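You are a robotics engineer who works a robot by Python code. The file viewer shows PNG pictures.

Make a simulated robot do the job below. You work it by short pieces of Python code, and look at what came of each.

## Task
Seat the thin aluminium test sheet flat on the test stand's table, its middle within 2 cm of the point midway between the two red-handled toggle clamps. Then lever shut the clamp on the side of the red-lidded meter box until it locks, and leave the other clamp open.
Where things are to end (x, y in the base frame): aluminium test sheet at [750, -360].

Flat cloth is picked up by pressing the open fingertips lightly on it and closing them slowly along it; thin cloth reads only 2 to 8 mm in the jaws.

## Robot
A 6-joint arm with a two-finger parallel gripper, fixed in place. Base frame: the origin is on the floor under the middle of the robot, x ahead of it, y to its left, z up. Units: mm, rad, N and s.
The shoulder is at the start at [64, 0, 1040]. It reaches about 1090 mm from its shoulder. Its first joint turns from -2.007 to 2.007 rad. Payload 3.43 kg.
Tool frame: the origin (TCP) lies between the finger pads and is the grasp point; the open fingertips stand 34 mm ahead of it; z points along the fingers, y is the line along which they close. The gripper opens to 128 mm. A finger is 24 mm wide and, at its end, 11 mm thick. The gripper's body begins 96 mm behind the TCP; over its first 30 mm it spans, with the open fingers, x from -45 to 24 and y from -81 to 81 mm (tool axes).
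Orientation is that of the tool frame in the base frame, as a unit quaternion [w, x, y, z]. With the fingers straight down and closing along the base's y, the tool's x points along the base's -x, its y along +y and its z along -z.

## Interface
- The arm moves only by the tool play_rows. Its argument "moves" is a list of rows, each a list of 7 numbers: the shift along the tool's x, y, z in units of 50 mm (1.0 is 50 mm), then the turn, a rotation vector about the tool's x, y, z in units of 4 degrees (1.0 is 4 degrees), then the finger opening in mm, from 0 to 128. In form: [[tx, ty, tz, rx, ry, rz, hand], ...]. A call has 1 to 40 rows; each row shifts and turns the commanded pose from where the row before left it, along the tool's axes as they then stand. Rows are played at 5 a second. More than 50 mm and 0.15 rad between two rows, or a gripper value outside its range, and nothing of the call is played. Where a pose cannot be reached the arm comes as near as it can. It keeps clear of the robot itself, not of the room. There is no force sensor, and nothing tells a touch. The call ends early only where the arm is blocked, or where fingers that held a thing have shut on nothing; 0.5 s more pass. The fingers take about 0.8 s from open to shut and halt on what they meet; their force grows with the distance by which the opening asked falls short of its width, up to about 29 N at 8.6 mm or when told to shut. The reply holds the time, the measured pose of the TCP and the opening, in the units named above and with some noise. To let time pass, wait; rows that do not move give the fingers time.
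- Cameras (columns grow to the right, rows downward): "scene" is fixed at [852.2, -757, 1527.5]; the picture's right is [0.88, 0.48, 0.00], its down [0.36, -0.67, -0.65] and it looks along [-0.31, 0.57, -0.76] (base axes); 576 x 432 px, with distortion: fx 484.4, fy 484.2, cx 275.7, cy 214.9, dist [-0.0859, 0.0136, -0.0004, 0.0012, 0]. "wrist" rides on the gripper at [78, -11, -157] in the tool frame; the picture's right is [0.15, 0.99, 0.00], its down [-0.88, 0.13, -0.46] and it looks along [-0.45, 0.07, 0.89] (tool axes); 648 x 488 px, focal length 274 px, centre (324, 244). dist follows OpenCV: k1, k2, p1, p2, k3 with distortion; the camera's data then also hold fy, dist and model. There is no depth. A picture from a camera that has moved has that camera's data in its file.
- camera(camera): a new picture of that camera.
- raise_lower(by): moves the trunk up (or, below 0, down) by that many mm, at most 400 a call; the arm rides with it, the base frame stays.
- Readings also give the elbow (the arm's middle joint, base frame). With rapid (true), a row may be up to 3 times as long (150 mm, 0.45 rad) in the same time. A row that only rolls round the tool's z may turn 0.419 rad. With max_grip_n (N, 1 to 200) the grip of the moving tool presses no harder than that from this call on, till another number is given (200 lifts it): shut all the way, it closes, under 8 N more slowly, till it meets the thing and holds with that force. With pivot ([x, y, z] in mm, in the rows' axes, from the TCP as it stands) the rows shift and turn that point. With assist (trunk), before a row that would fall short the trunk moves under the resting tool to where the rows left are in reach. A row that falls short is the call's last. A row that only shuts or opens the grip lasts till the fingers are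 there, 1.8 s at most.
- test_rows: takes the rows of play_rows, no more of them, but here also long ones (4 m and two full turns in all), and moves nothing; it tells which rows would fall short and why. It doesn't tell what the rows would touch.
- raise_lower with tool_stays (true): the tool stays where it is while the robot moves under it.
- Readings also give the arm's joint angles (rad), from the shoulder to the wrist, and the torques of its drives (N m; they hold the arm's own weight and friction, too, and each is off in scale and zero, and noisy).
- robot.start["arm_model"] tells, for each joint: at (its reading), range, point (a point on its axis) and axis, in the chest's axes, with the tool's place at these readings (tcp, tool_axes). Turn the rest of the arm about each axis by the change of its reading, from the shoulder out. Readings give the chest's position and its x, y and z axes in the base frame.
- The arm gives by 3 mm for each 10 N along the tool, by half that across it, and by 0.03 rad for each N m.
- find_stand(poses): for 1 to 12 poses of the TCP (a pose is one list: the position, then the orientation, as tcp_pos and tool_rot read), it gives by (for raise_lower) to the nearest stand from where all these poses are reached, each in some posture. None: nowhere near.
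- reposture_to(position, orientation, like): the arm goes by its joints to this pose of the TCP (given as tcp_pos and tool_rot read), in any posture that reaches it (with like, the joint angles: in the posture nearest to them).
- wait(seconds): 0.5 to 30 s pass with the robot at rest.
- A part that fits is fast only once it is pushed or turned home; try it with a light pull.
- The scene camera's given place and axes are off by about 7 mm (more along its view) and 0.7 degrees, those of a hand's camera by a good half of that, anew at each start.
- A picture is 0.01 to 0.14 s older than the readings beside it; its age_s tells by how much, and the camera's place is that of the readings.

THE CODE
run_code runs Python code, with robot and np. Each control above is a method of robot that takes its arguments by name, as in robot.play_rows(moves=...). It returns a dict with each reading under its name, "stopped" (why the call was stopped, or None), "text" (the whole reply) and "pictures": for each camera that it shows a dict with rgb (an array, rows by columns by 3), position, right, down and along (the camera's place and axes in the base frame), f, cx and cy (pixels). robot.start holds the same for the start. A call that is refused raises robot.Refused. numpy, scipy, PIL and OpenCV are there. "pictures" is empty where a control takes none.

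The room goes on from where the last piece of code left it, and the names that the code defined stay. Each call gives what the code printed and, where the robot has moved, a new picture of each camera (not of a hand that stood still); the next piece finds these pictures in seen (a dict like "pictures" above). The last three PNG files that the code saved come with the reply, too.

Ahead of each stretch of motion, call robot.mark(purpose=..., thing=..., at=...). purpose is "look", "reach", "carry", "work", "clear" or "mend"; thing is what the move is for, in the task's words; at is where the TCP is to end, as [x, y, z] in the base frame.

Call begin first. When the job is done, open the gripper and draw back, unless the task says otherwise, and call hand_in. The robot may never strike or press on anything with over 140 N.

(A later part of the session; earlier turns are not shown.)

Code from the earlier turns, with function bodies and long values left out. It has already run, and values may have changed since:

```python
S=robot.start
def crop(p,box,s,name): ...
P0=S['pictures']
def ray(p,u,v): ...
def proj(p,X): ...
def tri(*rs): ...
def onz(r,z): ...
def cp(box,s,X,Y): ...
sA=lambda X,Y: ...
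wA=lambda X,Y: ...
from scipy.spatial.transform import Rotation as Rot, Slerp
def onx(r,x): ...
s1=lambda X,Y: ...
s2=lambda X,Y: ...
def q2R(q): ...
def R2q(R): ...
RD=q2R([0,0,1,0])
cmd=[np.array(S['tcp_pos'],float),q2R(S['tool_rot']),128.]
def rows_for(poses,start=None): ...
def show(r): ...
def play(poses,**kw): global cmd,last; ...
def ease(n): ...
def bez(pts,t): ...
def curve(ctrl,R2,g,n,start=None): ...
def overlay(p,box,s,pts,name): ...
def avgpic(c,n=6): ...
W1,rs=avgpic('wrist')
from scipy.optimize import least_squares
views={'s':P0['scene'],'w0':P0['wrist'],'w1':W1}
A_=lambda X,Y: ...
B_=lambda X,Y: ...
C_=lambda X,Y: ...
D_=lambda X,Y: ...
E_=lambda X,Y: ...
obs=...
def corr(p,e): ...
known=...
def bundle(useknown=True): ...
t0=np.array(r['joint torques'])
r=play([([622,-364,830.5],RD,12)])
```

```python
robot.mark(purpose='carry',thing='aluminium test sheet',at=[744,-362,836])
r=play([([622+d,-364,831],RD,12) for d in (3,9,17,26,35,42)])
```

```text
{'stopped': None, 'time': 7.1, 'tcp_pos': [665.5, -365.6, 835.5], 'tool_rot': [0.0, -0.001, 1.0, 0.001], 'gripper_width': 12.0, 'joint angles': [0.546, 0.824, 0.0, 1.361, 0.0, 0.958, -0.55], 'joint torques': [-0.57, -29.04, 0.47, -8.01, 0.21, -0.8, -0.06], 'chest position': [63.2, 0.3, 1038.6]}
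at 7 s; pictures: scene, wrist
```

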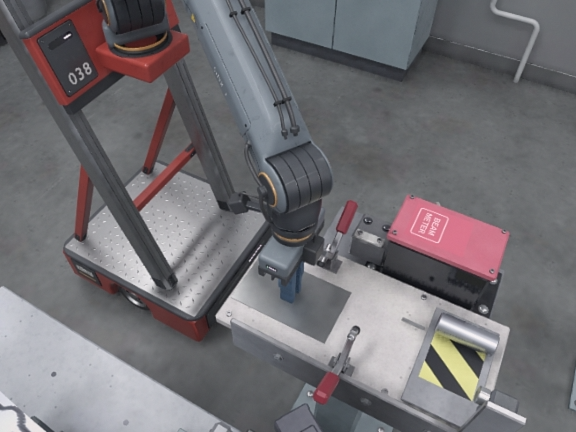

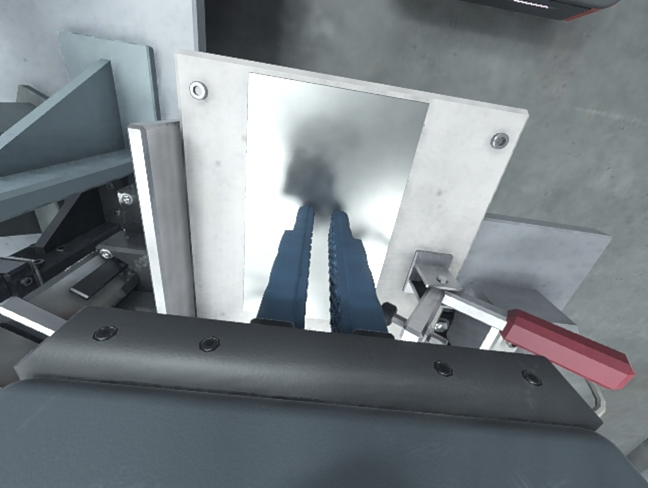

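```python
W2,_=avgpic('wrist'); C2,_=avgpic('scene')
crop(W2,(360,235,648,400),5,'a.png')
crop(W2,(165,40,545,200),4,'b.png')
crop(C2,(215,235,385,385),7,'c.png')
print({k:v for k,v in W2.items() if k!='rgb'})
```

```text
{'position': array([ 585.8, -377.2,  993.2]), 'right': array([-1.490e-01,  9.889e-01,  9.000e-04]), 'down': array([0.8811, 0.1323, 0.4541]), 'along': array([ 0.4489,  0.0685, -0.8909]), 'f': 274.3, 'cx': 324.0, 'cy': 244.0, 'age_s': 0.053}
at 7 s; pictures: a.png, b.png, c.png
```

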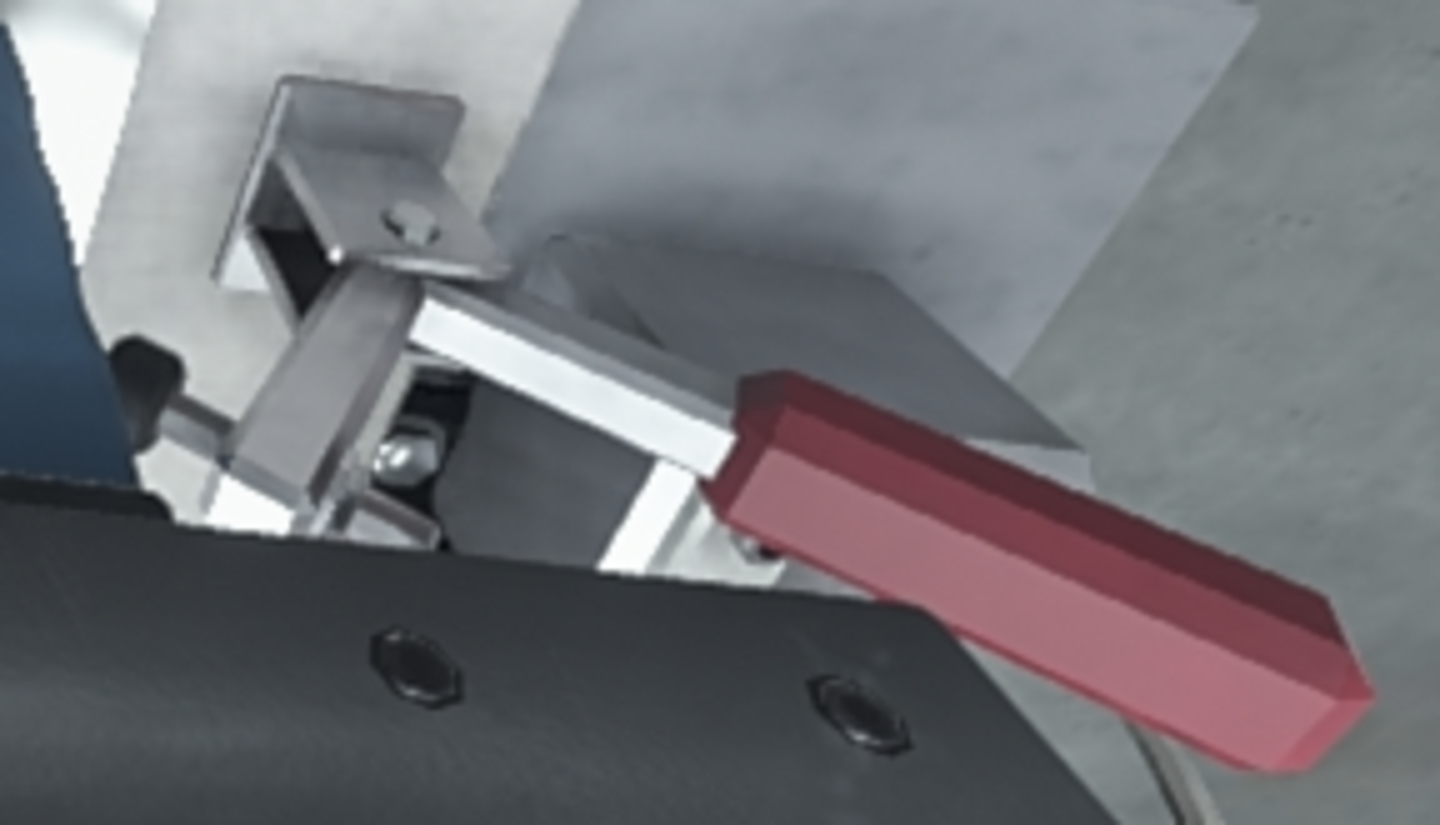

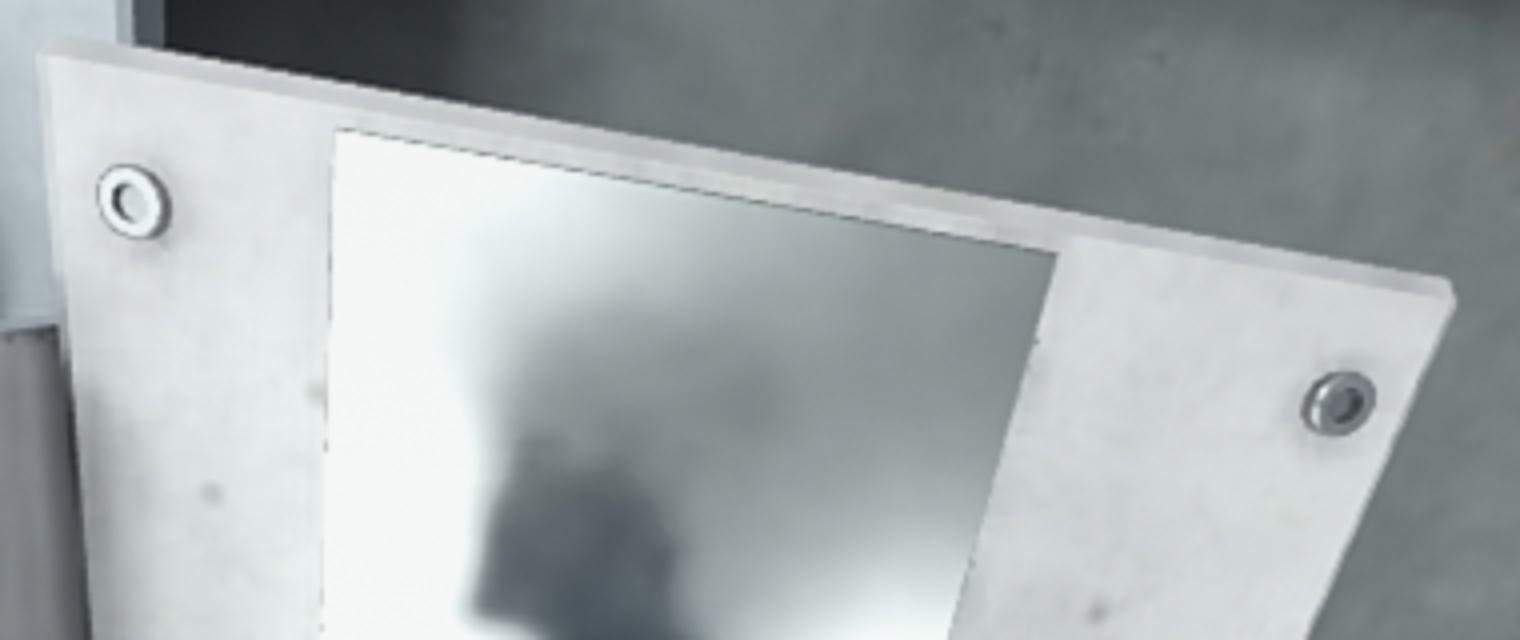

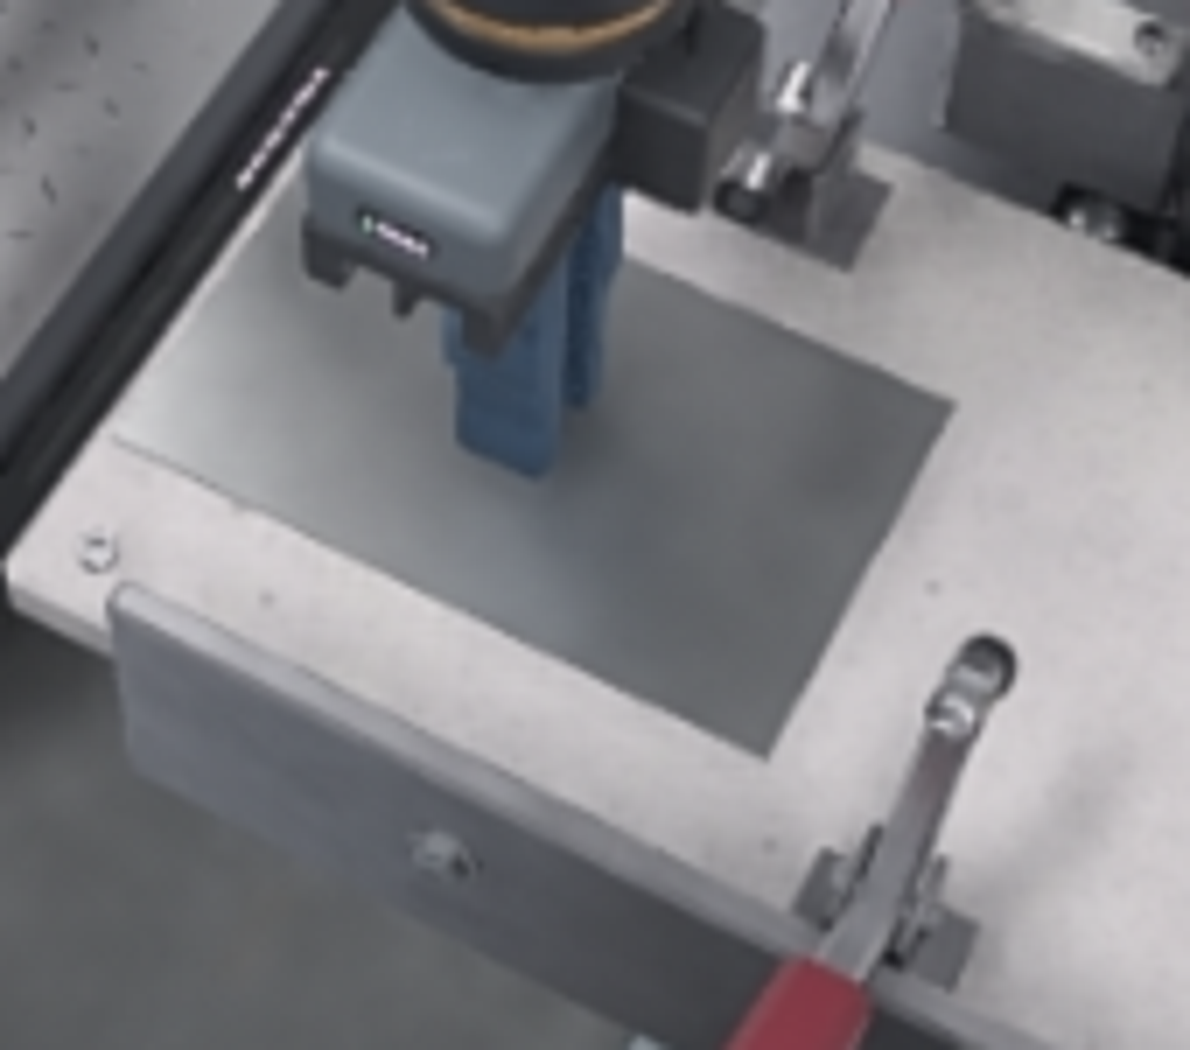

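```python
views['w2']=W2
F_=lambda X,Y:cp((360,235),5,X,Y); G_=lambda X,Y:cp((165,40),4,X,Y); H_=lambda X,Y:cp((215,235),7,X,Y)
obs['screw1']['w2']=G_(1340,403);obs['screw2']['w2']=G_(132,201);obs['spot1']['w2']=G_(211,492);obs['pivot']['w2']=F_(412,222);obs['Abase']['w2']=F_(465,100);obs['bolt']['w2']=F_(408,457)
obs['foot']={'s':H_(741,198),'w2':F_(135,388)}
obs['Abase2']={'w1':D_(180,175),'w2':F_(284,78)}
obs['hcorner']={'w1':D_(748,668),'w2':F_(770,447)}
obs['htip']={'w0':B_(1122,762),'w2':F_(1310,690),'s':A_(763,114)}
es,ew=bundle()
SC=corr(P0['scene'],es); w2=corr(W2,ew)
cs=[onz(ray(w2,*G_(336,128)),801.5),onz(ray(w2,*G_(1058,254)),801.5),onz(ray(SC,*H_(958,402)),801.5),onz(ray(SC,*H_(768,760)),801.5)]
print(cs,np.mean(cs,0),onz(ray(SC,*H_(108,436)),801.5))
print('A base',[onz(ray(SC,*H_(*a)),803) for a in[(850,271),(893,186)]],[onz(ray(w2,*F_(*a)),803) for a in[(284,78),(465,100),(218,285)]])
print('B base',[onz(ray(SC,*H_(*a)),803) for a in[(822,847),(979,926)]])
print('foot',[onx(ray(w2,*F_(*a)),695) for a in[(110,360),(135,388)]])
print('handle',[onx(ray(w2,*F_(*a)),695) for a in[(420,318),(725,453),(748,482),(1305,732),(1340,735)]])
print('handle side',[onx(ray(w2,*F_(*a)),685.5) for a in[(785,370),(787,404),(1328,597),(1355,665)]])
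print('arm',[onx(ray(w2,*F_(*a)),690) for a in[(355,265),(232,455),(308,500),(415,290)]])
```

```text
cost 47.665791578514664 [-2.190e-01  2.864e+00 -5.330e+00 -2.000e-03 -5.000e-03 -5.000e-03
  2.678e+00 -3.020e-01  4.044e+00  2.000e-03 -0.000e+00  3.000e-03]
screw1 [ 590.3 -261.7  806.5] [ 590.1 -260.2  802.2]
screw2 [ 590.  -449.7  810.9] [ 590.  -450.8  800. ]
c1 [ 536.5 -419.2  810.9] [ 534.8 -420.7  798.8]
c2 [ 535.  -313.3  802.1] [ 535.3 -310.2  798.1]
spot1 [ 630.8 -440.4  808.2] [ 631.6 -440.8  798.6]
spot2 [ 612.9 -422.9  807.9] [ 613.  -423.7  798.4]
Abase [ 674.9 -262.5  805.5] [ 675.2 -259.8  802. ]
pivot [ 684.8 -276.6  828.1] [ 685.  -273.9  824.4]
lid1 [ 786.2 -234.1  908.4] [ 785.8 -233.   902.5]
lid2 [ 786.4 -143.1  907.7] [ 785.3 -142.   902.9]
pin [ 849.7 -319.8  810.3] [ 850.7 -319.4  802.5]
bolt [ 761.7 -233.3  789. ] [ 761.3 -232.2  785.1]
foot [ 695.4 -318.3  861. ] [ 694.3 -319.   857.2]
Abase2 [ 673.8 -292.3  807.1] [ 675.  -289.3  802.7]
hcorner [ 686.3 -245.2  866.2] [ 686.9 -243.1  863. ]
htip [ 695.2 -191.8  890. ] [ 694.2 -191.   886. ]
[array([ 576.1, -420. ,  801.5]), array([ 576.4, -310.8,  801.5]), array([ 755.3, -311.6,  801.5]), array([ 755.3, -421.6,  801.5])] [ 665.775 -366.     801.5  ] [ 575.4 -422.5  801.5]
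A base [array([ 715.7, -290. ,  803. ]), array([ 714.5, -260.5,  803. ])] [array([ 675.2, -288.9,  803. ]), array([ 674.9, -259.9,  803. ]), array([ 714.8, -288.2,  803. ])]
B base [array([ 775.5, -435.7,  803. ]), array([ 814.4, -436. ,  803. ])]
foot [array([ 695. , -320.9,  851.4]), array([ 695. , -318.7,  856.3])]
handle [array([ 695. , -272.6,  833.9]), array([ 695. , -240.5,  855.7]), array([ 695. , -240.6,  860.8]), array([ 695. , -196.1,  891. ]), array([ 695. , -191.9,  890.9])]
handle side [array([ 685.5, -232.7,  849.3]), array([ 685.5, -237.2,  856.5]), array([ 685.5, -188.5,  880.2]), array([ 685.5, -195.9,  890. ])]
arm [array([ 690. , -282.4,  830.1]), array([ 690. , -312.1,  872.2]), array([ 690. , -305.1,  878. ]), array([ 690. , -275.3,  834.5])]
at 7 s; pictures: none, as the robot has not moved
```

```python
r=play(curve([[692,-364,831],[720,-364,831],[745,-360.5,831]],RD,12,9))
```

```text
{'stopped': None, 'time': 9.2, 'tcp_pos': [744.6, -361.3, 835.6], 'tool_rot': [0.0, -0.001, 1.0, 0.001], 'gripper_width': 12.0, 'joint angles': [0.487, 1.0, 0.0, 1.021, 0.0, 1.122, -0.49], 'joint torques': [-0.66, -30.69, 0.71, -8.4, 0.35, -0.94, -0.05], 'chest position': [63.1, 0.4, 1038.7]}
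at 9 s; pictures: scene, wrist
```

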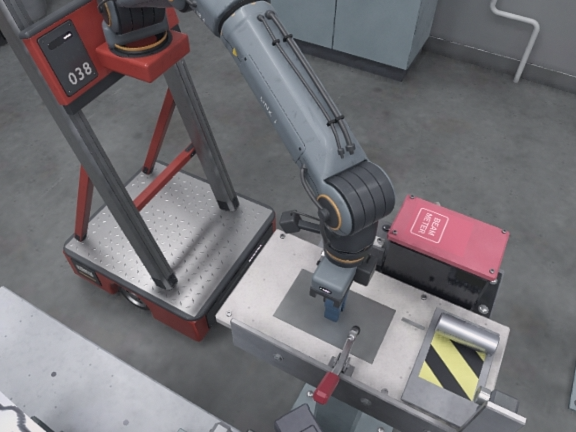

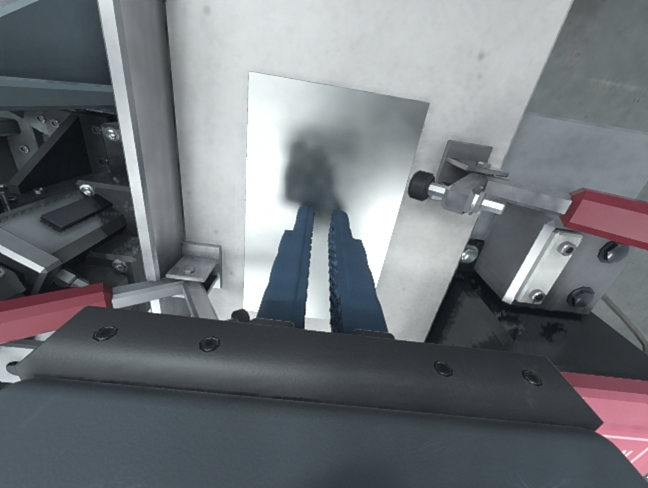

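```python
W3,_=avgpic('wrist'); C3,_=avgpic('scene')
crop(W3,(398,120,648,330),5,'a.png')
crop(C3,(260,190,440,385),6,'c.png')
w3=corr(W3,ew)
cs=[onz(ray(w3,249,71.5),801.5),onz(ray(w3,429,102),801.5),onz(ray(SC,396,310),801.5),onz(ray(SC,371,364),801.5)]
print(cs,np.mean(cs,0))
```

```text
[array([ 657.6, -415.9,  801.5]), array([ 657.5, -307. ,  801.5]), array([ 836.5, -307.9,  801.5]), array([ 835.6, -418.5,  801.5])] [ 746.8   -362.325  801.5  ]
at 9 s; pictures: a.png, c.png
```

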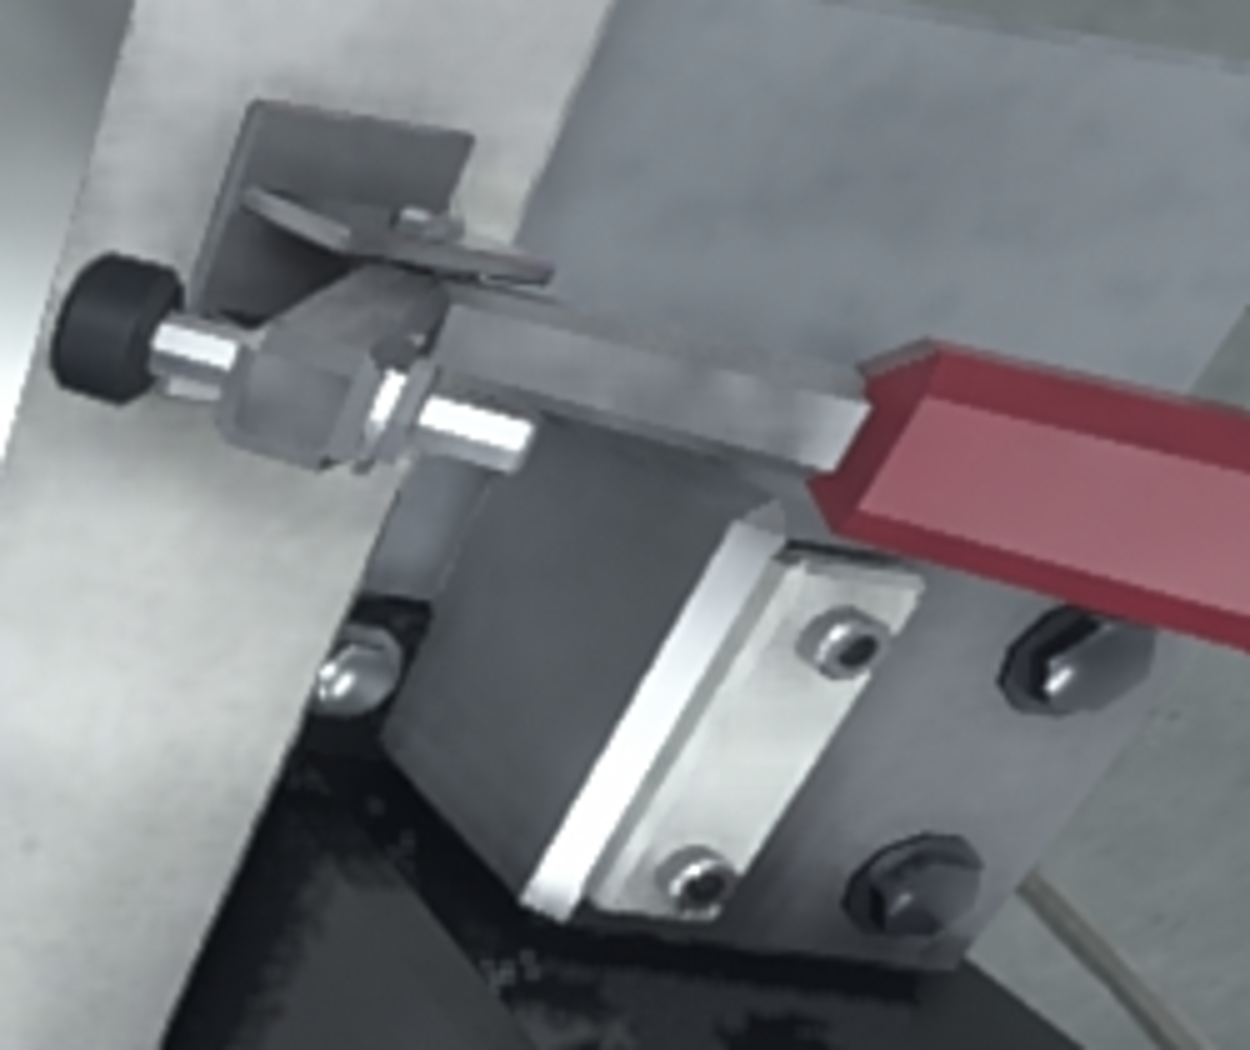

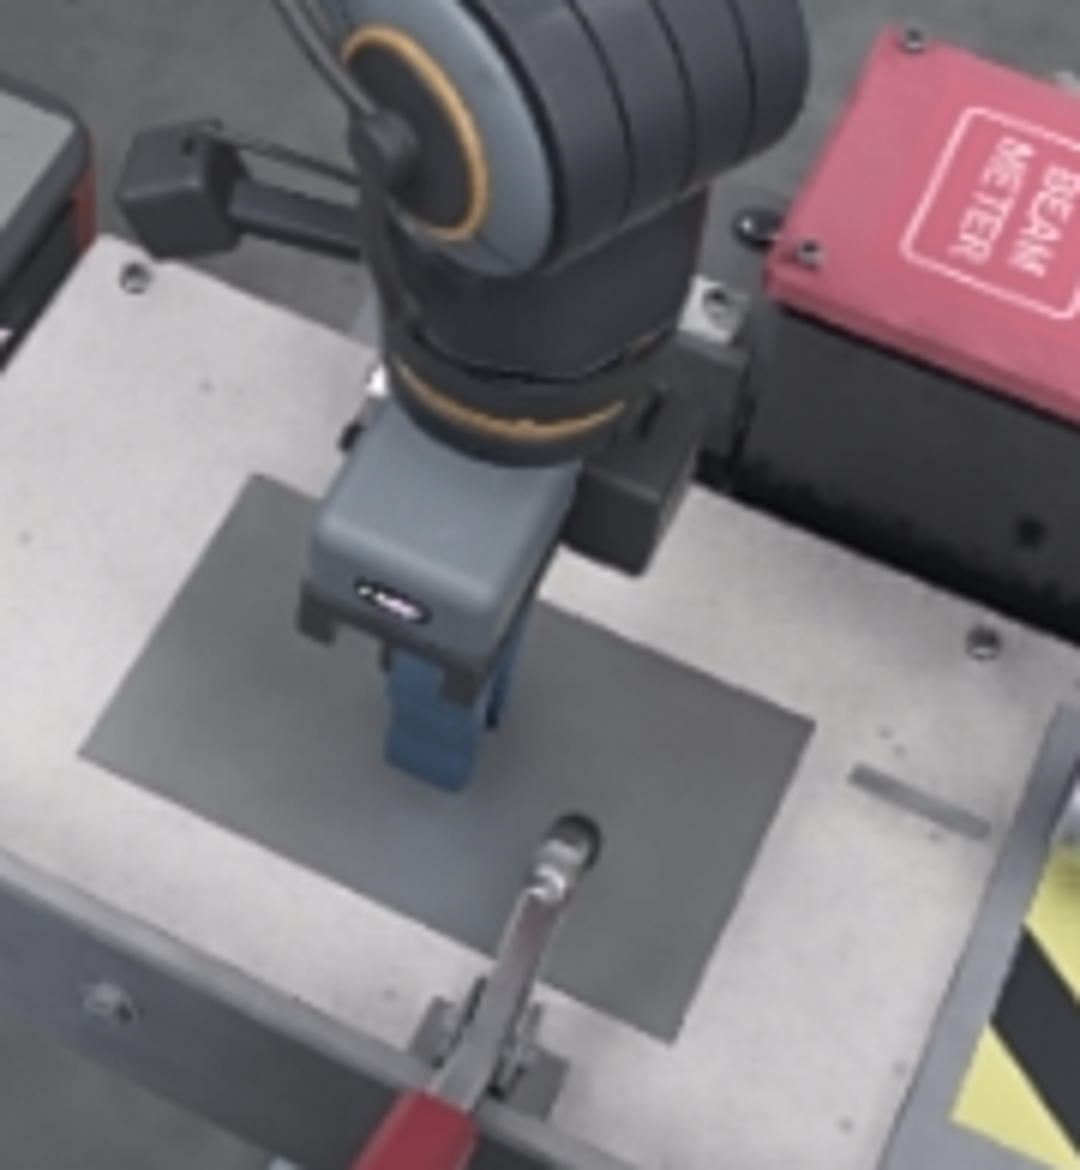

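```python
I_=lambda X,Y:cp((398,120),5,X,Y)
w0=corr(P0['wrist'],ew); w1=corr(W1,ew)
print('block bottom corner',tri(ray(w2,*F_(878,272)),ray(w1,*D_(1005,410))))
print('block top corner',tri(ray(w2,*F_(1085,450)),ray(w1,*D_(1228,658))))
print('block screw',tri(ray(w3,*I_(852,645)),ray(SC,*A_(801,262))),'bolt',tri(ray(w3,*I_(1090,665)),ray(SC,*A_(838,202)),ray(w0,*B_(1183,766))))
print('pivot',tri(ray(w3,*I_(430,218)),ray(w2,*F_(412,222)),ray(w1,*D_(334,369)),ray(w0,*B_(912,630))))
print('handle top corners',tri(ray(w3,*I_(928,394)),ray(w2,*F_(770,447))),tri(ray(w3,*I_(859,513)),ray(w2,*F_(727,516))))
PV=np.array([695,-274.0,824.5])
def hp(a,rad,g):
    a=np.radians(a); return (PV+rad*np.array([0,np.cos(a),np.sin(a)]),Rot.from_rotvec([a-np.pi/2,0,0])*RD,g)
print(hp(36,104,40)[1].as_matrix().round(2))
pre=hp(36,152,42)
ctrl=[cmd[0],[745,-360.5,930],[745,-360,1010],[695,-190,1010],hp(36,200,0)[0],pre[0]]
sl=Slerp([0,1],Rot.concatenate([RD,pre[1]]))
n=18; path=[]
for i,t in enumerate(ease(n)):
    u=np.clip(((i+1)/n-0.22)/0.72,0,1); u=0.5*u+0.5*u*u*(3-2*u)
    path.append((bez(ctrl,t),sl(u),12+30*u))
def toolpts(p,R,g):
    P=[[x,s*(g/2+y),z] for x in(-12,0,12) for s in(-1,1) for z in np.arange(-96,35,10) for y in(0,11 if z>0 else 21)]
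    P+=[[x,y,z] for x in(-55,-10,28) for y in np.linspace(-85,85,9) for z in(-96,-130,-160)]
    return p+R.apply(P)
def dseg(P,a,b):
    a=np.array(a,float);b=np.array(b,float);t=np.clip((P-a)@(b-a)/((b-a)@(b-a)),0,1);return np.linalg.norm(P-a-t[:,None]*(b-a),axis=1).min()
def dbox(P,lo,hi): return np.linalg.norm(np.maximum(0,np.maximum(np.array(lo)-P,P-np.array(hi))),axis=1).min()
for ps in path+[hp(36,104,42),hp(60,104,15),hp(92,104,15)]:
    P=toolpts(*ps); print(ps[0].round(),round(ps[2]),'handle %.0f arm %.0f B %.0f box %.0f block %.0f'%(dseg(P,PV,hp(36,100,0)[0])-10,dseg(P,[695,-320,856],[695,-290,880])-8,dseg(P,[795,-405,856],[795,-435,880])-8,dbox(P,[776,-243,780],[960,-132,905]),dbox(P,[718,-228,780],[778,-150,848])))
rows=np.array(rows_for(path)); print(np.linalg.norm(rows[:,:3],axis=1).max()*50,np.radians(np.linalg.norm(rows[:,3:6],axis=1).max()*4))
print(robot.test_rows(moves=rows_for(path+[hp(a,104,15) for a in np.arange(36,100,6)]))['text'])
```

```text
block bottom corner (array([ 707.3, -160.1,  783.2]), [0.6, 0.6])
block top corner (array([ 708.2, -158. ,  827.9]), [0.5, 0.5])
block screw (array([ 723.8, -213.1,  842.9]), [0.5, 0.5]) bolt (array([ 723.7, -171.9,  833.7]), [1.7, 1.0, 1.0])
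pivot (array([ 685. , -273.9,  824.9]), [0.7, 0.2, 1.2, 1.0])
handle top corners (array([ 690.3, -238.7,  859.5]), [0.4, 0.4]) (array([ 703.3, -237.4,  858.3]), [0.5, 0.5])
[[-1.    0.    0.  ]
 [ 0.    0.59 -0.81]
 [-0.   -0.81 -0.59]]
[ 745. -360.  835.] 12 handle 63 arm 33 B 34 box 42 block 96
[ 745. -360.  848.] 12 handle 66 arm 32 B 34 box 51 block 106
[ 745. -360.  866.] 12 handle 69 arm 35 B 37 box 66 block 108
[ 744. -358.  889.] 12 handle 72 arm 34 B 41 box 85 block 113
[ 743. -352.  914.] 13 handle 80 arm 37 B 50 box 84 block 112
[ 739. -340.  938.] 15 handle 88 arm 42 B 71 box 80 block 111
[ 734. -320.  957.] 18 handle 91 arm 44 B 97 box 72 block 107
[ 728. -294.  971.] 20 handle 85 arm 50 B 125 box 60 block 101
[ 720. -262.  978.] 23 handle 71 arm 62 B 153 box 56 block 94
[ 712. -228.  978.] 26 handle 50 arm 73 B 180 box 61 block 89
[ 706. -196.  971.] 29 handle 36 arm 85 B 203 box 63 block 81
[ 701. -170.  960.] 31 handle 33 arm 96 B 221 box 65 block 70
[ 697. -153.  948.] 34 handle 32 arm 103 B 233 box 67 block 57
[ 696. -144.  936.] 37 handle 31 arm 106 B 237 box 68 block 44
[ 695. -143.  926.] 39 handle 27 arm 103 B 236 box 69 block 35
[ 695. -146.  919.] 41 handle 22 arm 99 B 232 box 69 block 28
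[ 695. -149.  915.] 42 handle 19 arm 95 B 228 box 69 block 24
[ 695. -151.  914.] 42 handle 18 arm 93 B 226 box 69 block 23
[ 695. -190.  886.] 42 handle 11 arm 47 B 186 box 46 block 11
[ 695. -222.  915.] 15 handle 2 arm 30 B 170 box 65 block 30
[ 695. -278.  928.] 15 handle 38 arm 7 B 138 box 71 block 57
34.85430982770563 0.09078964706957651
every row is in reach
at 9 s; pictures: scene, wrist
```

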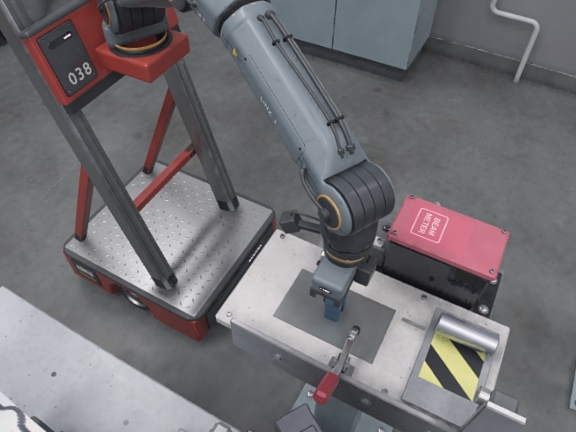

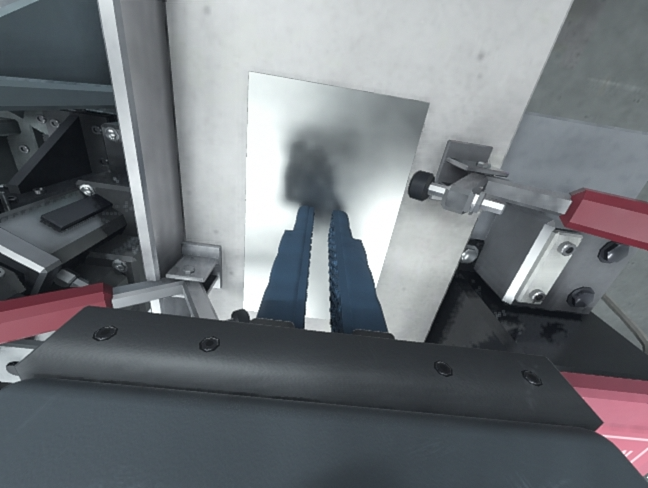

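```python
path=[(p,R,12+(g-12)*24/30) for p,R,g in path]
robot.mark(purpose='reach',thing='red handle of the toggle clamp on the meter box side',at=[float(v) for v in hp(36,104,0)[0].round()])
r=play(path)
W4,_=avgpic('wrist',4); C4,_=avgpic('scene',4)
pts=[hp(36,q,0)[0] for q in(0,48,70,104)]+[np.array(r['tcp_pos'])+q2R(r['tool_rot']).apply([x,y,34]) for x in(-10,10) for y in(-18,18)]
overlay(corr(W4,ew),(230,80,420,260),6,pts,'a.png')
overlay(corr(C4,es),(260,150,440,380),5,pts,'b.png')
```

```text
{'stopped': None, 'time': 13.2, 'tcp_pos': [694.8, -150.5, 915.9], 'tool_rot': [0.001, 0.0, 0.89, -0.456], 'gripper_width': 34.8, 'joint angles': [-0.084, 0.716, 0.0, 1.639, -1.054, 1.196, 0.712], 'joint torques': [0.17, -30.77, 0.32, -8.88, -0.77, 0.67, -0.06], 'chest position': [63.4, 0.3, 1038.6]}
at 13 s; pictures: scene, wrist, a.png, b.png
```

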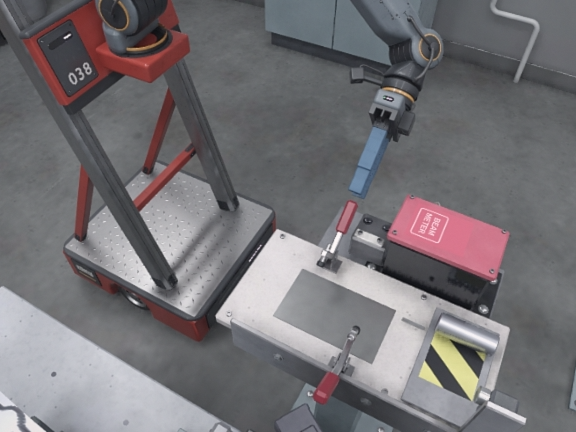

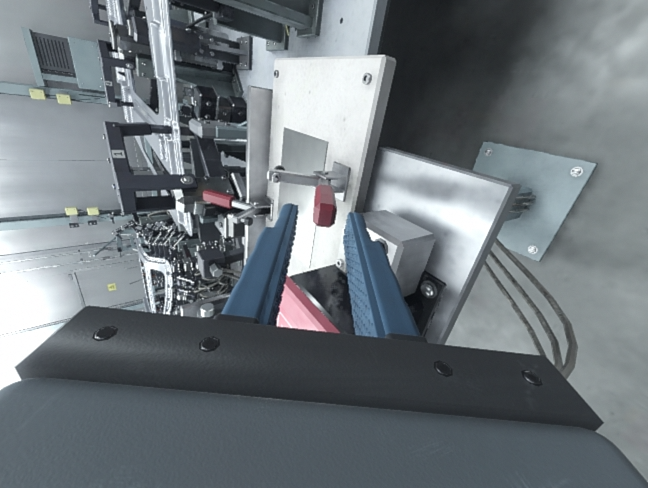

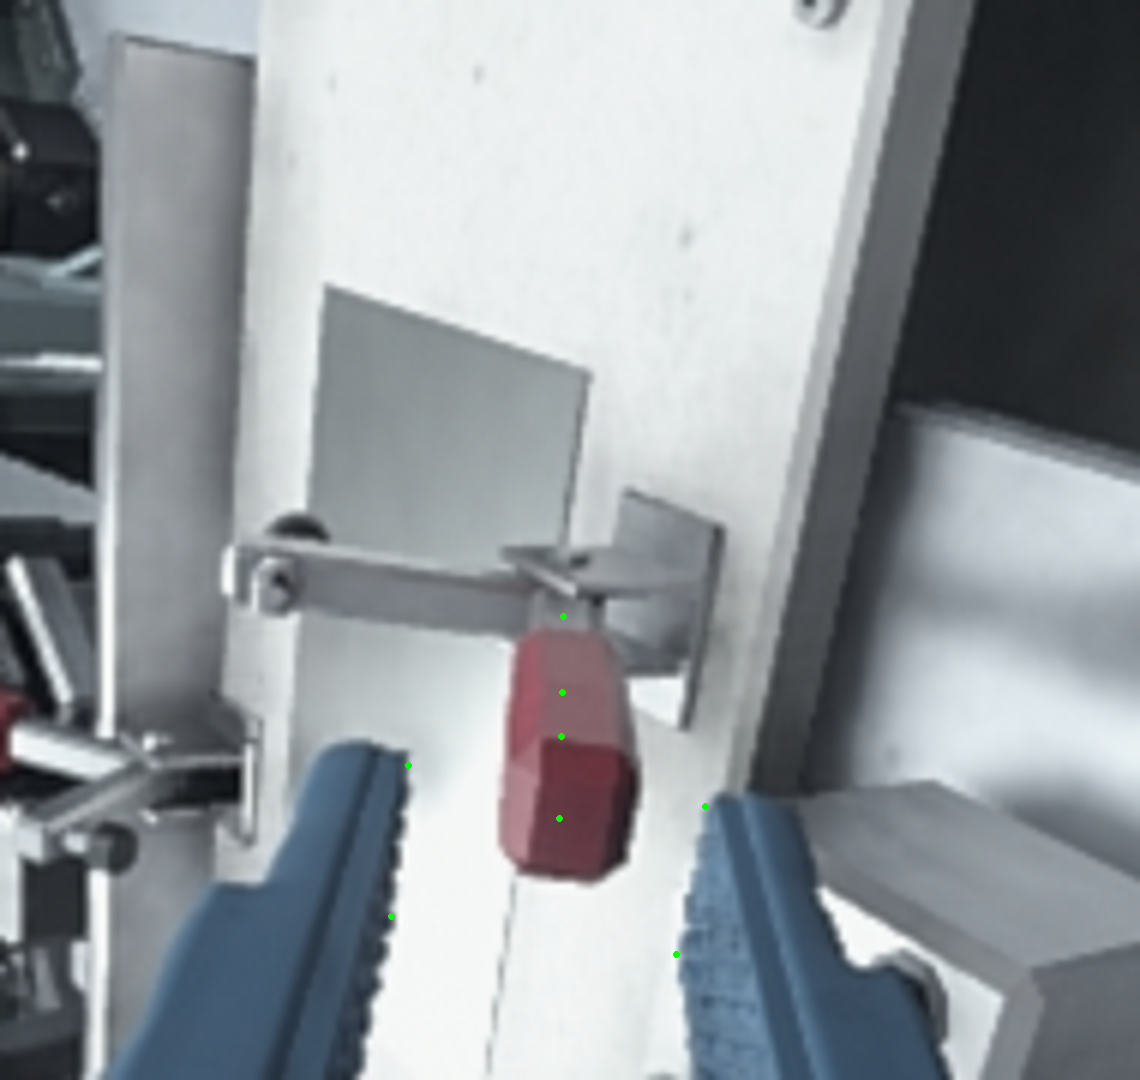

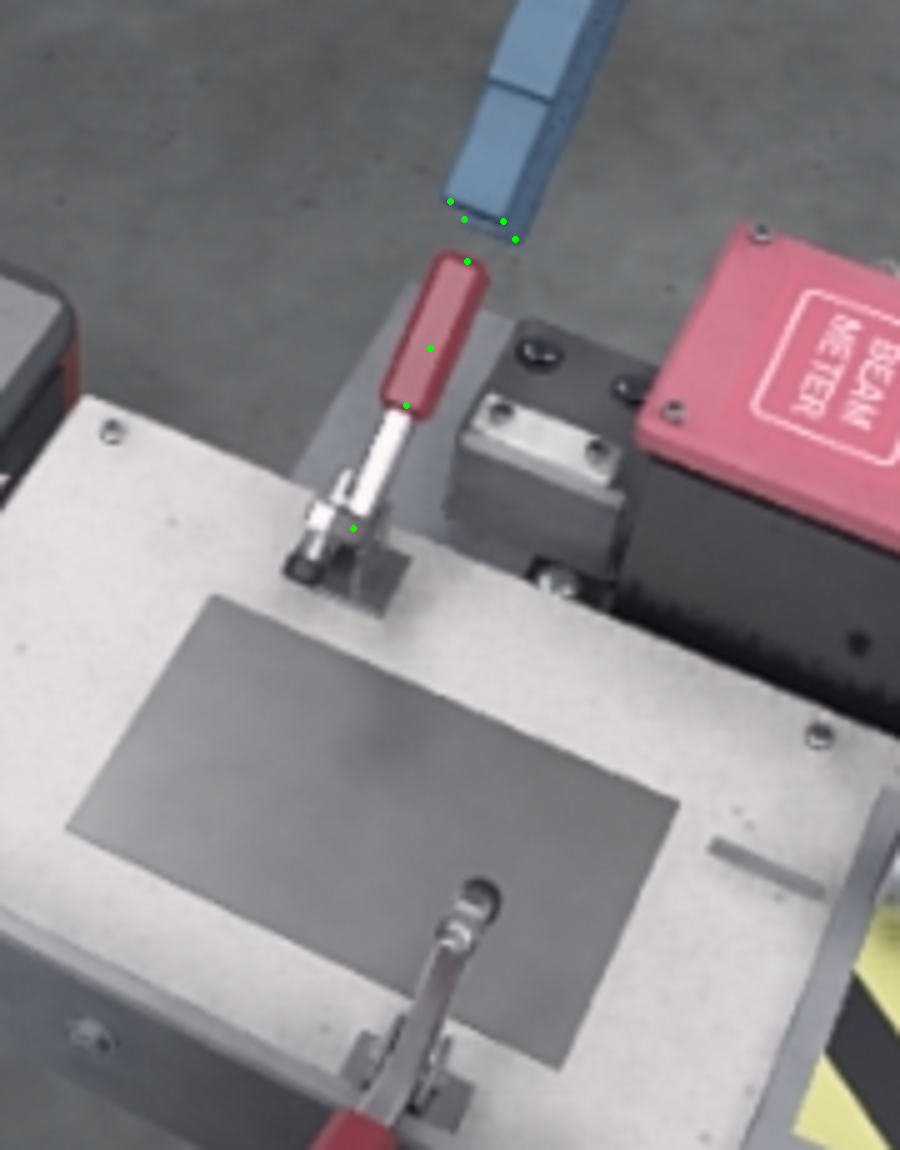

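```python
r=play([hp(36-t,152-48*t,36) for t in ease(5)]+[hp(35,104,0)])
```

```text
{'stopped': None, 'time': 15.3, 'tcp_pos': [696.9, -187.8, 885.1], 'tool_rot': [0.0, 0.0, 0.886, -0.463], 'gripper_width': 17.6, 'joint angles': [-0.028, 0.766, 0.0, 1.642, -1.117, 1.148, 0.749], 'joint torques': [0.21, -31.07, 0.59, -8.57, -0.6, 0.58, -0.07], 'chest position': [63.5, 0.3, 1038.6]}
at 15 s; pictures: scene, wrist
```

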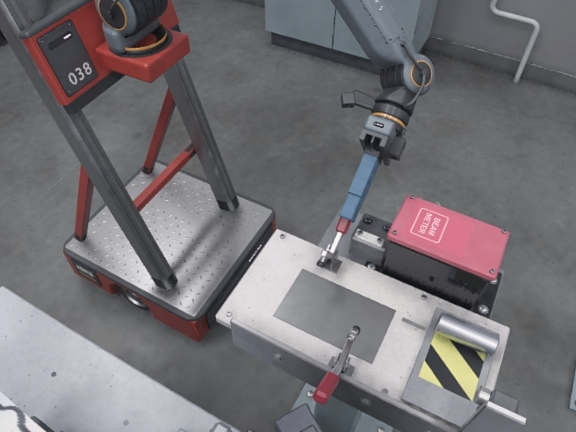

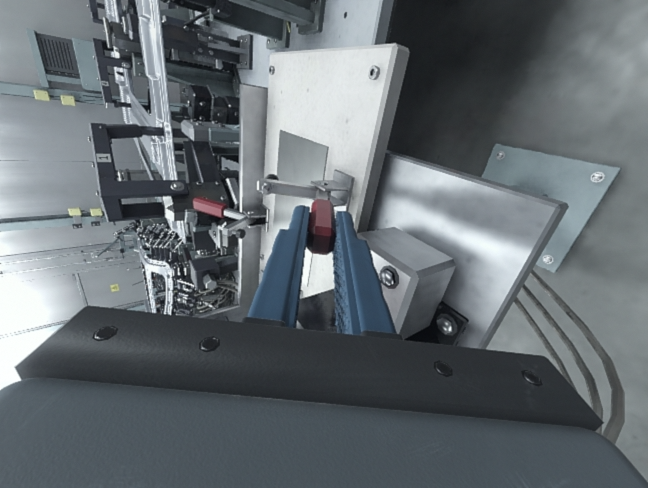

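```python
W5,_=avgpic('wrist',4)
robot.mark(purpose='work',thing='toggle clamp on the meter box side',at=[float(v) for v in hp(90,104,0)[0].round()])
r=play([hp(a,104,0) for a in (37,41,46,52,58,64,70,75,80,84,87,89)])
W6,_=avgpic('wrist',4); C6,_=avgpic('scene',4)
crop(W5,(235,140,395,270),7,'a.png');crop(W6,(235,140,395,270),7,'b.png');crop(C6,(260,190,420,380),6,'c.png')
```

```text
{'stopped': None, 'time': 18.0, 'tcp_pos': [696.0, -275.8, 930.7], 'tool_rot': [0.001, 0.0, 1.0, 0.002], 'gripper_width': 17.5, 'joint angles': [0.41, 0.686, 0.0, 1.363, 0.003, 1.094, -0.414], 'joint torques': [-4.29, -32.34, 0.32, -9.43, 1.02, 0.28, -0.07], 'chest position': [63.4, 0.0, 1038.6]}
at 18 s; pictures: scene, wrist, a.png, b.png, c.png
```

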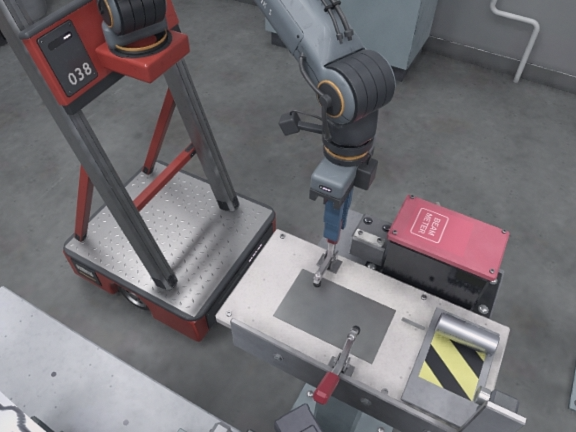

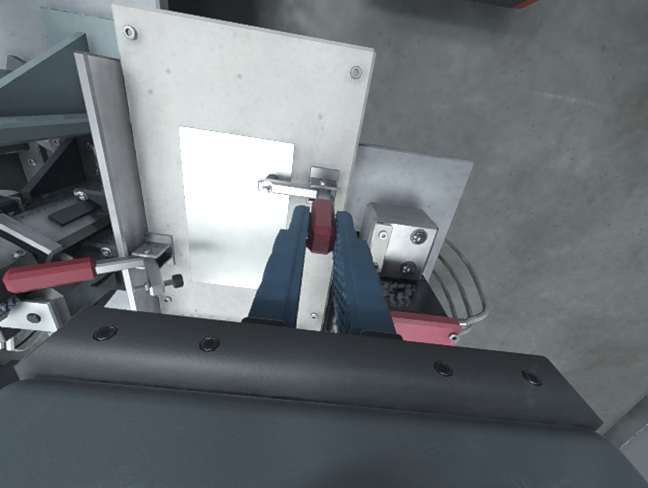

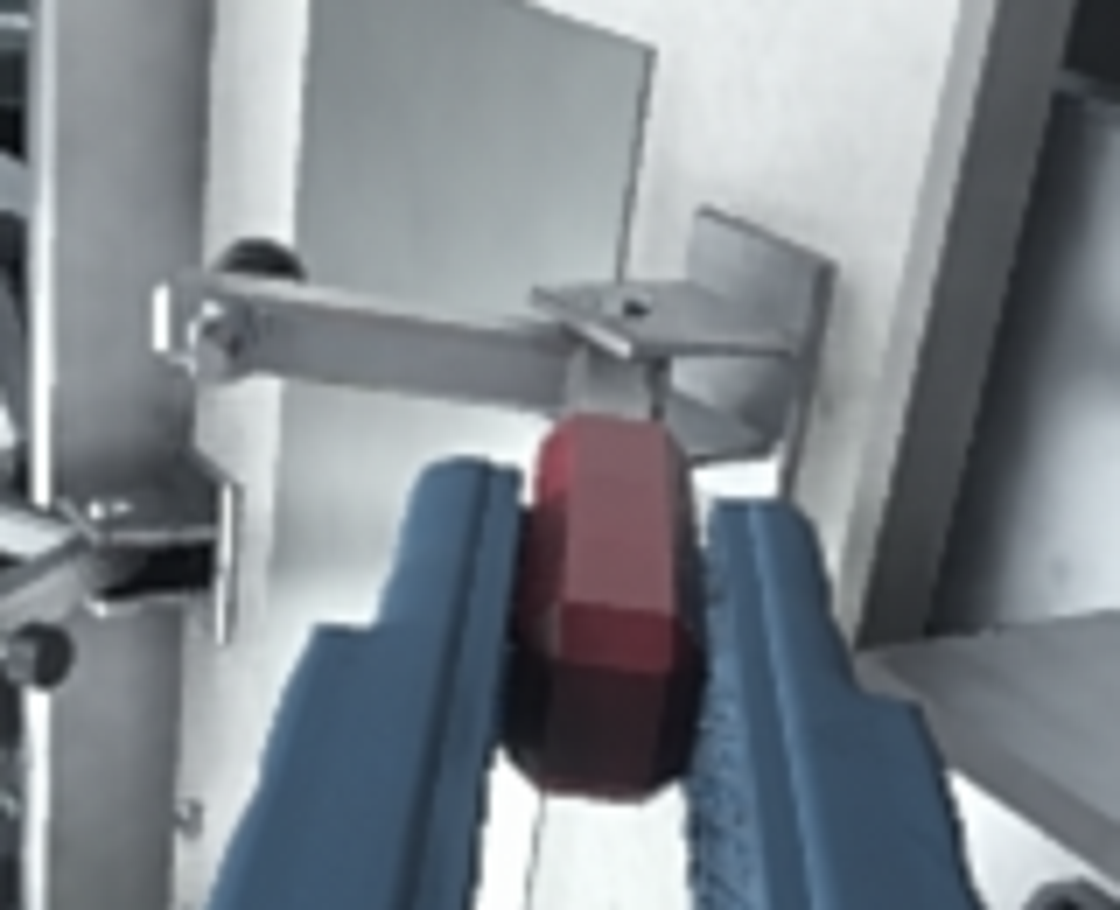

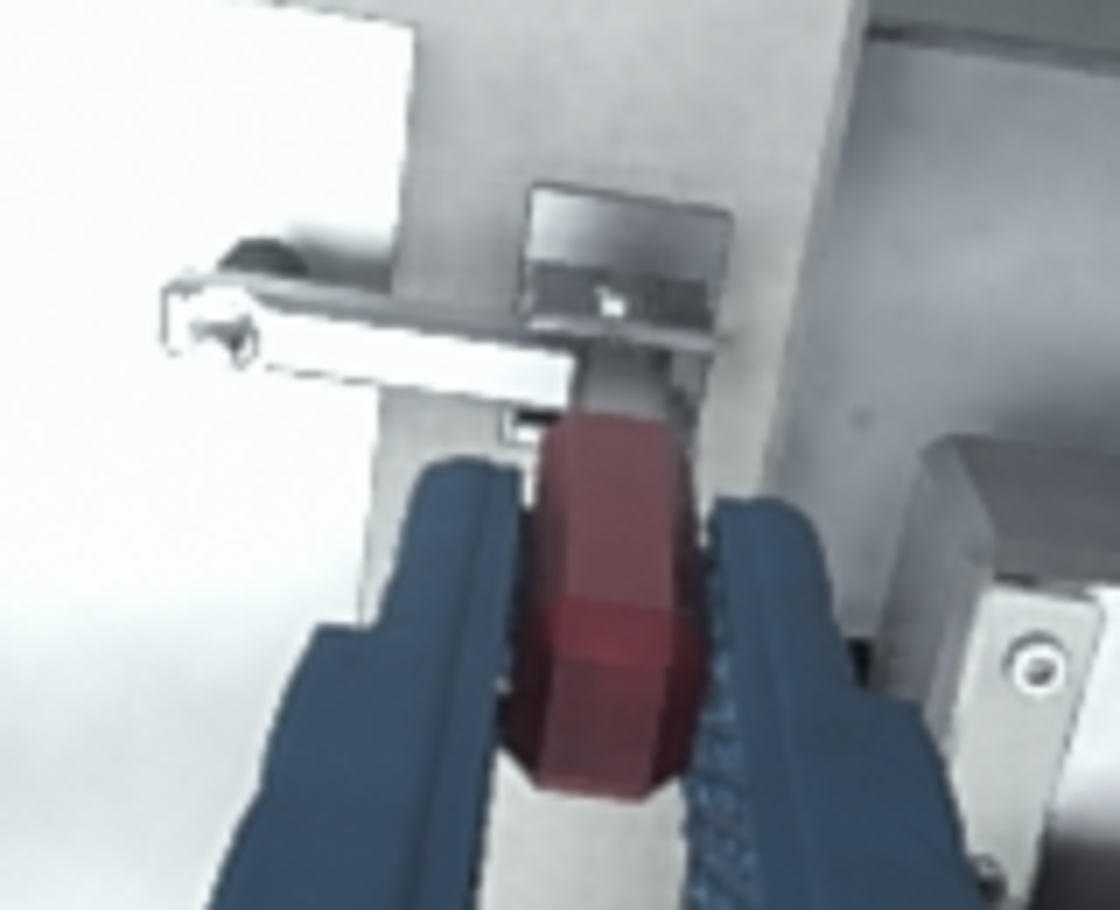

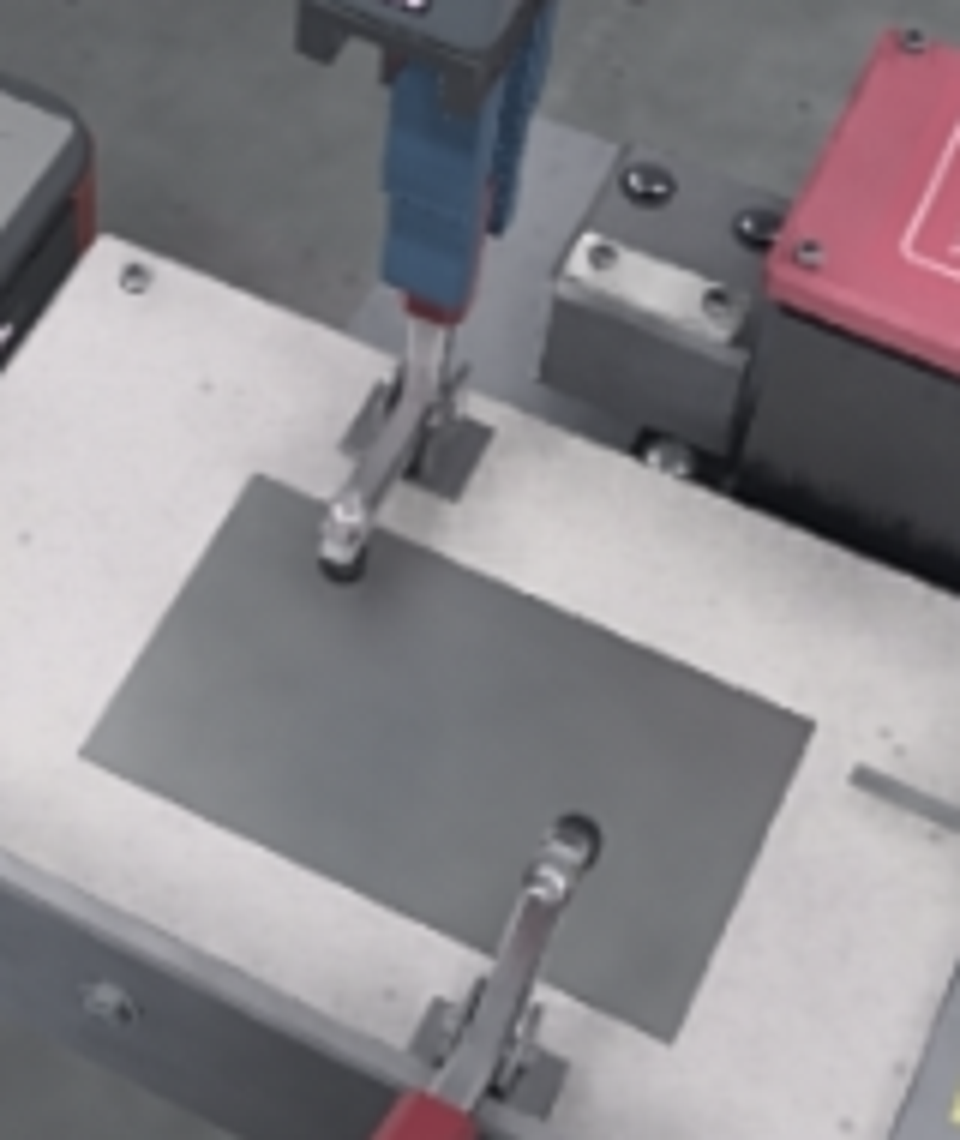

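```python
r=play([hp(a,105,0) for a in (91,93)])
print(cmd[0])
```

```text
{'stopped': None, 'time': 18.6, 'tcp_pos': [695.8, -275.7, 931.3], 'tool_rot': [0.0, -0.001, 1.0, 0.008], 'gripper_width': 17.9, 'joint angles': [0.417, 0.691, 0.0, 1.354, 0.017, 1.103, -0.426], 'joint torques': [2.66, -32.89, 0.22, -13.24, 0.11, -0.64, 0.02], 'chest position': [63.4, 0.5, 1038.6]}
[ 695.         -279.49527541  929.35610115]
at 19 s; pictures: scene, wrist
```

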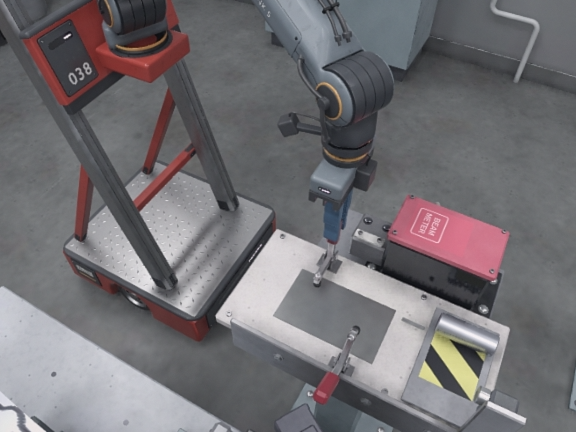

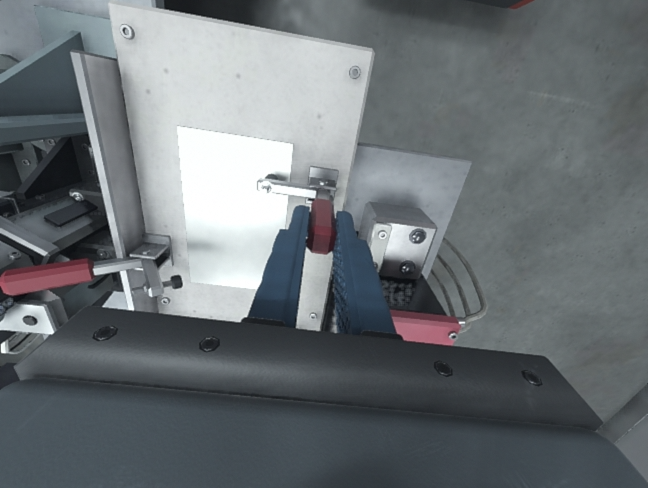

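```python
robot.mark(purpose='clear',thing='toggle clamp on the meter box side',at=[680,-276,1050])
r=play([([695,-276,931],RD,45),([695,-276,933],RD,55)]+curve([[695,-276,1010],[680,-276,1050]],RD,128,7,start=[np.array([695,-276,933.]),RD,55]))
W7,_=avgpic('wrist',4); C7,_=avgpic('scene',4)
crop(C7,(260,190,420,410),5,'c.png')
overlay(corr(W7,ew),(100,120,440,330),4,[hp(90,q,0)[0]+[0,-1,0] for q in(0,104)]+[[750,-360,801.5]],'a.png')
J_=lambda X,Y:cp((260,190),6,X,Y)
cs=[onz(ray(SC,*J_(*a)),801.5) for a in[(257,472),(817,722),(675,1044),(77,752)]];print(cs,np.mean(cs,0))
```

```text
{'stopped': None, 'time': 20.8, 'tcp_pos': [679.8, -278.2, 1053.3], 'tool_rot': [0.001, 0.001, 1.0, -0.003], 'gripper_width': 127.5, 'joint angles': [0.421, 0.564, 0.0, 1.269, -0.003, 1.306, -0.419], 'joint torques': [0.23, -29.25, 0.4, -11.46, 0.0, 0.02, -0.01], 'chest position': [63.5, 0.2, 1038.6]}
[array([ 657.7, -308.5,  801.5]), array([ 835.9, -307.9,  801.5]), array([ 836.7, -417. ,  801.5]), array([ 656.6, -417.3,  801.5])] [ 746.725 -362.675  801.5  ]
at 21 s; pictures: scene, wrist, c.png, a.png
```

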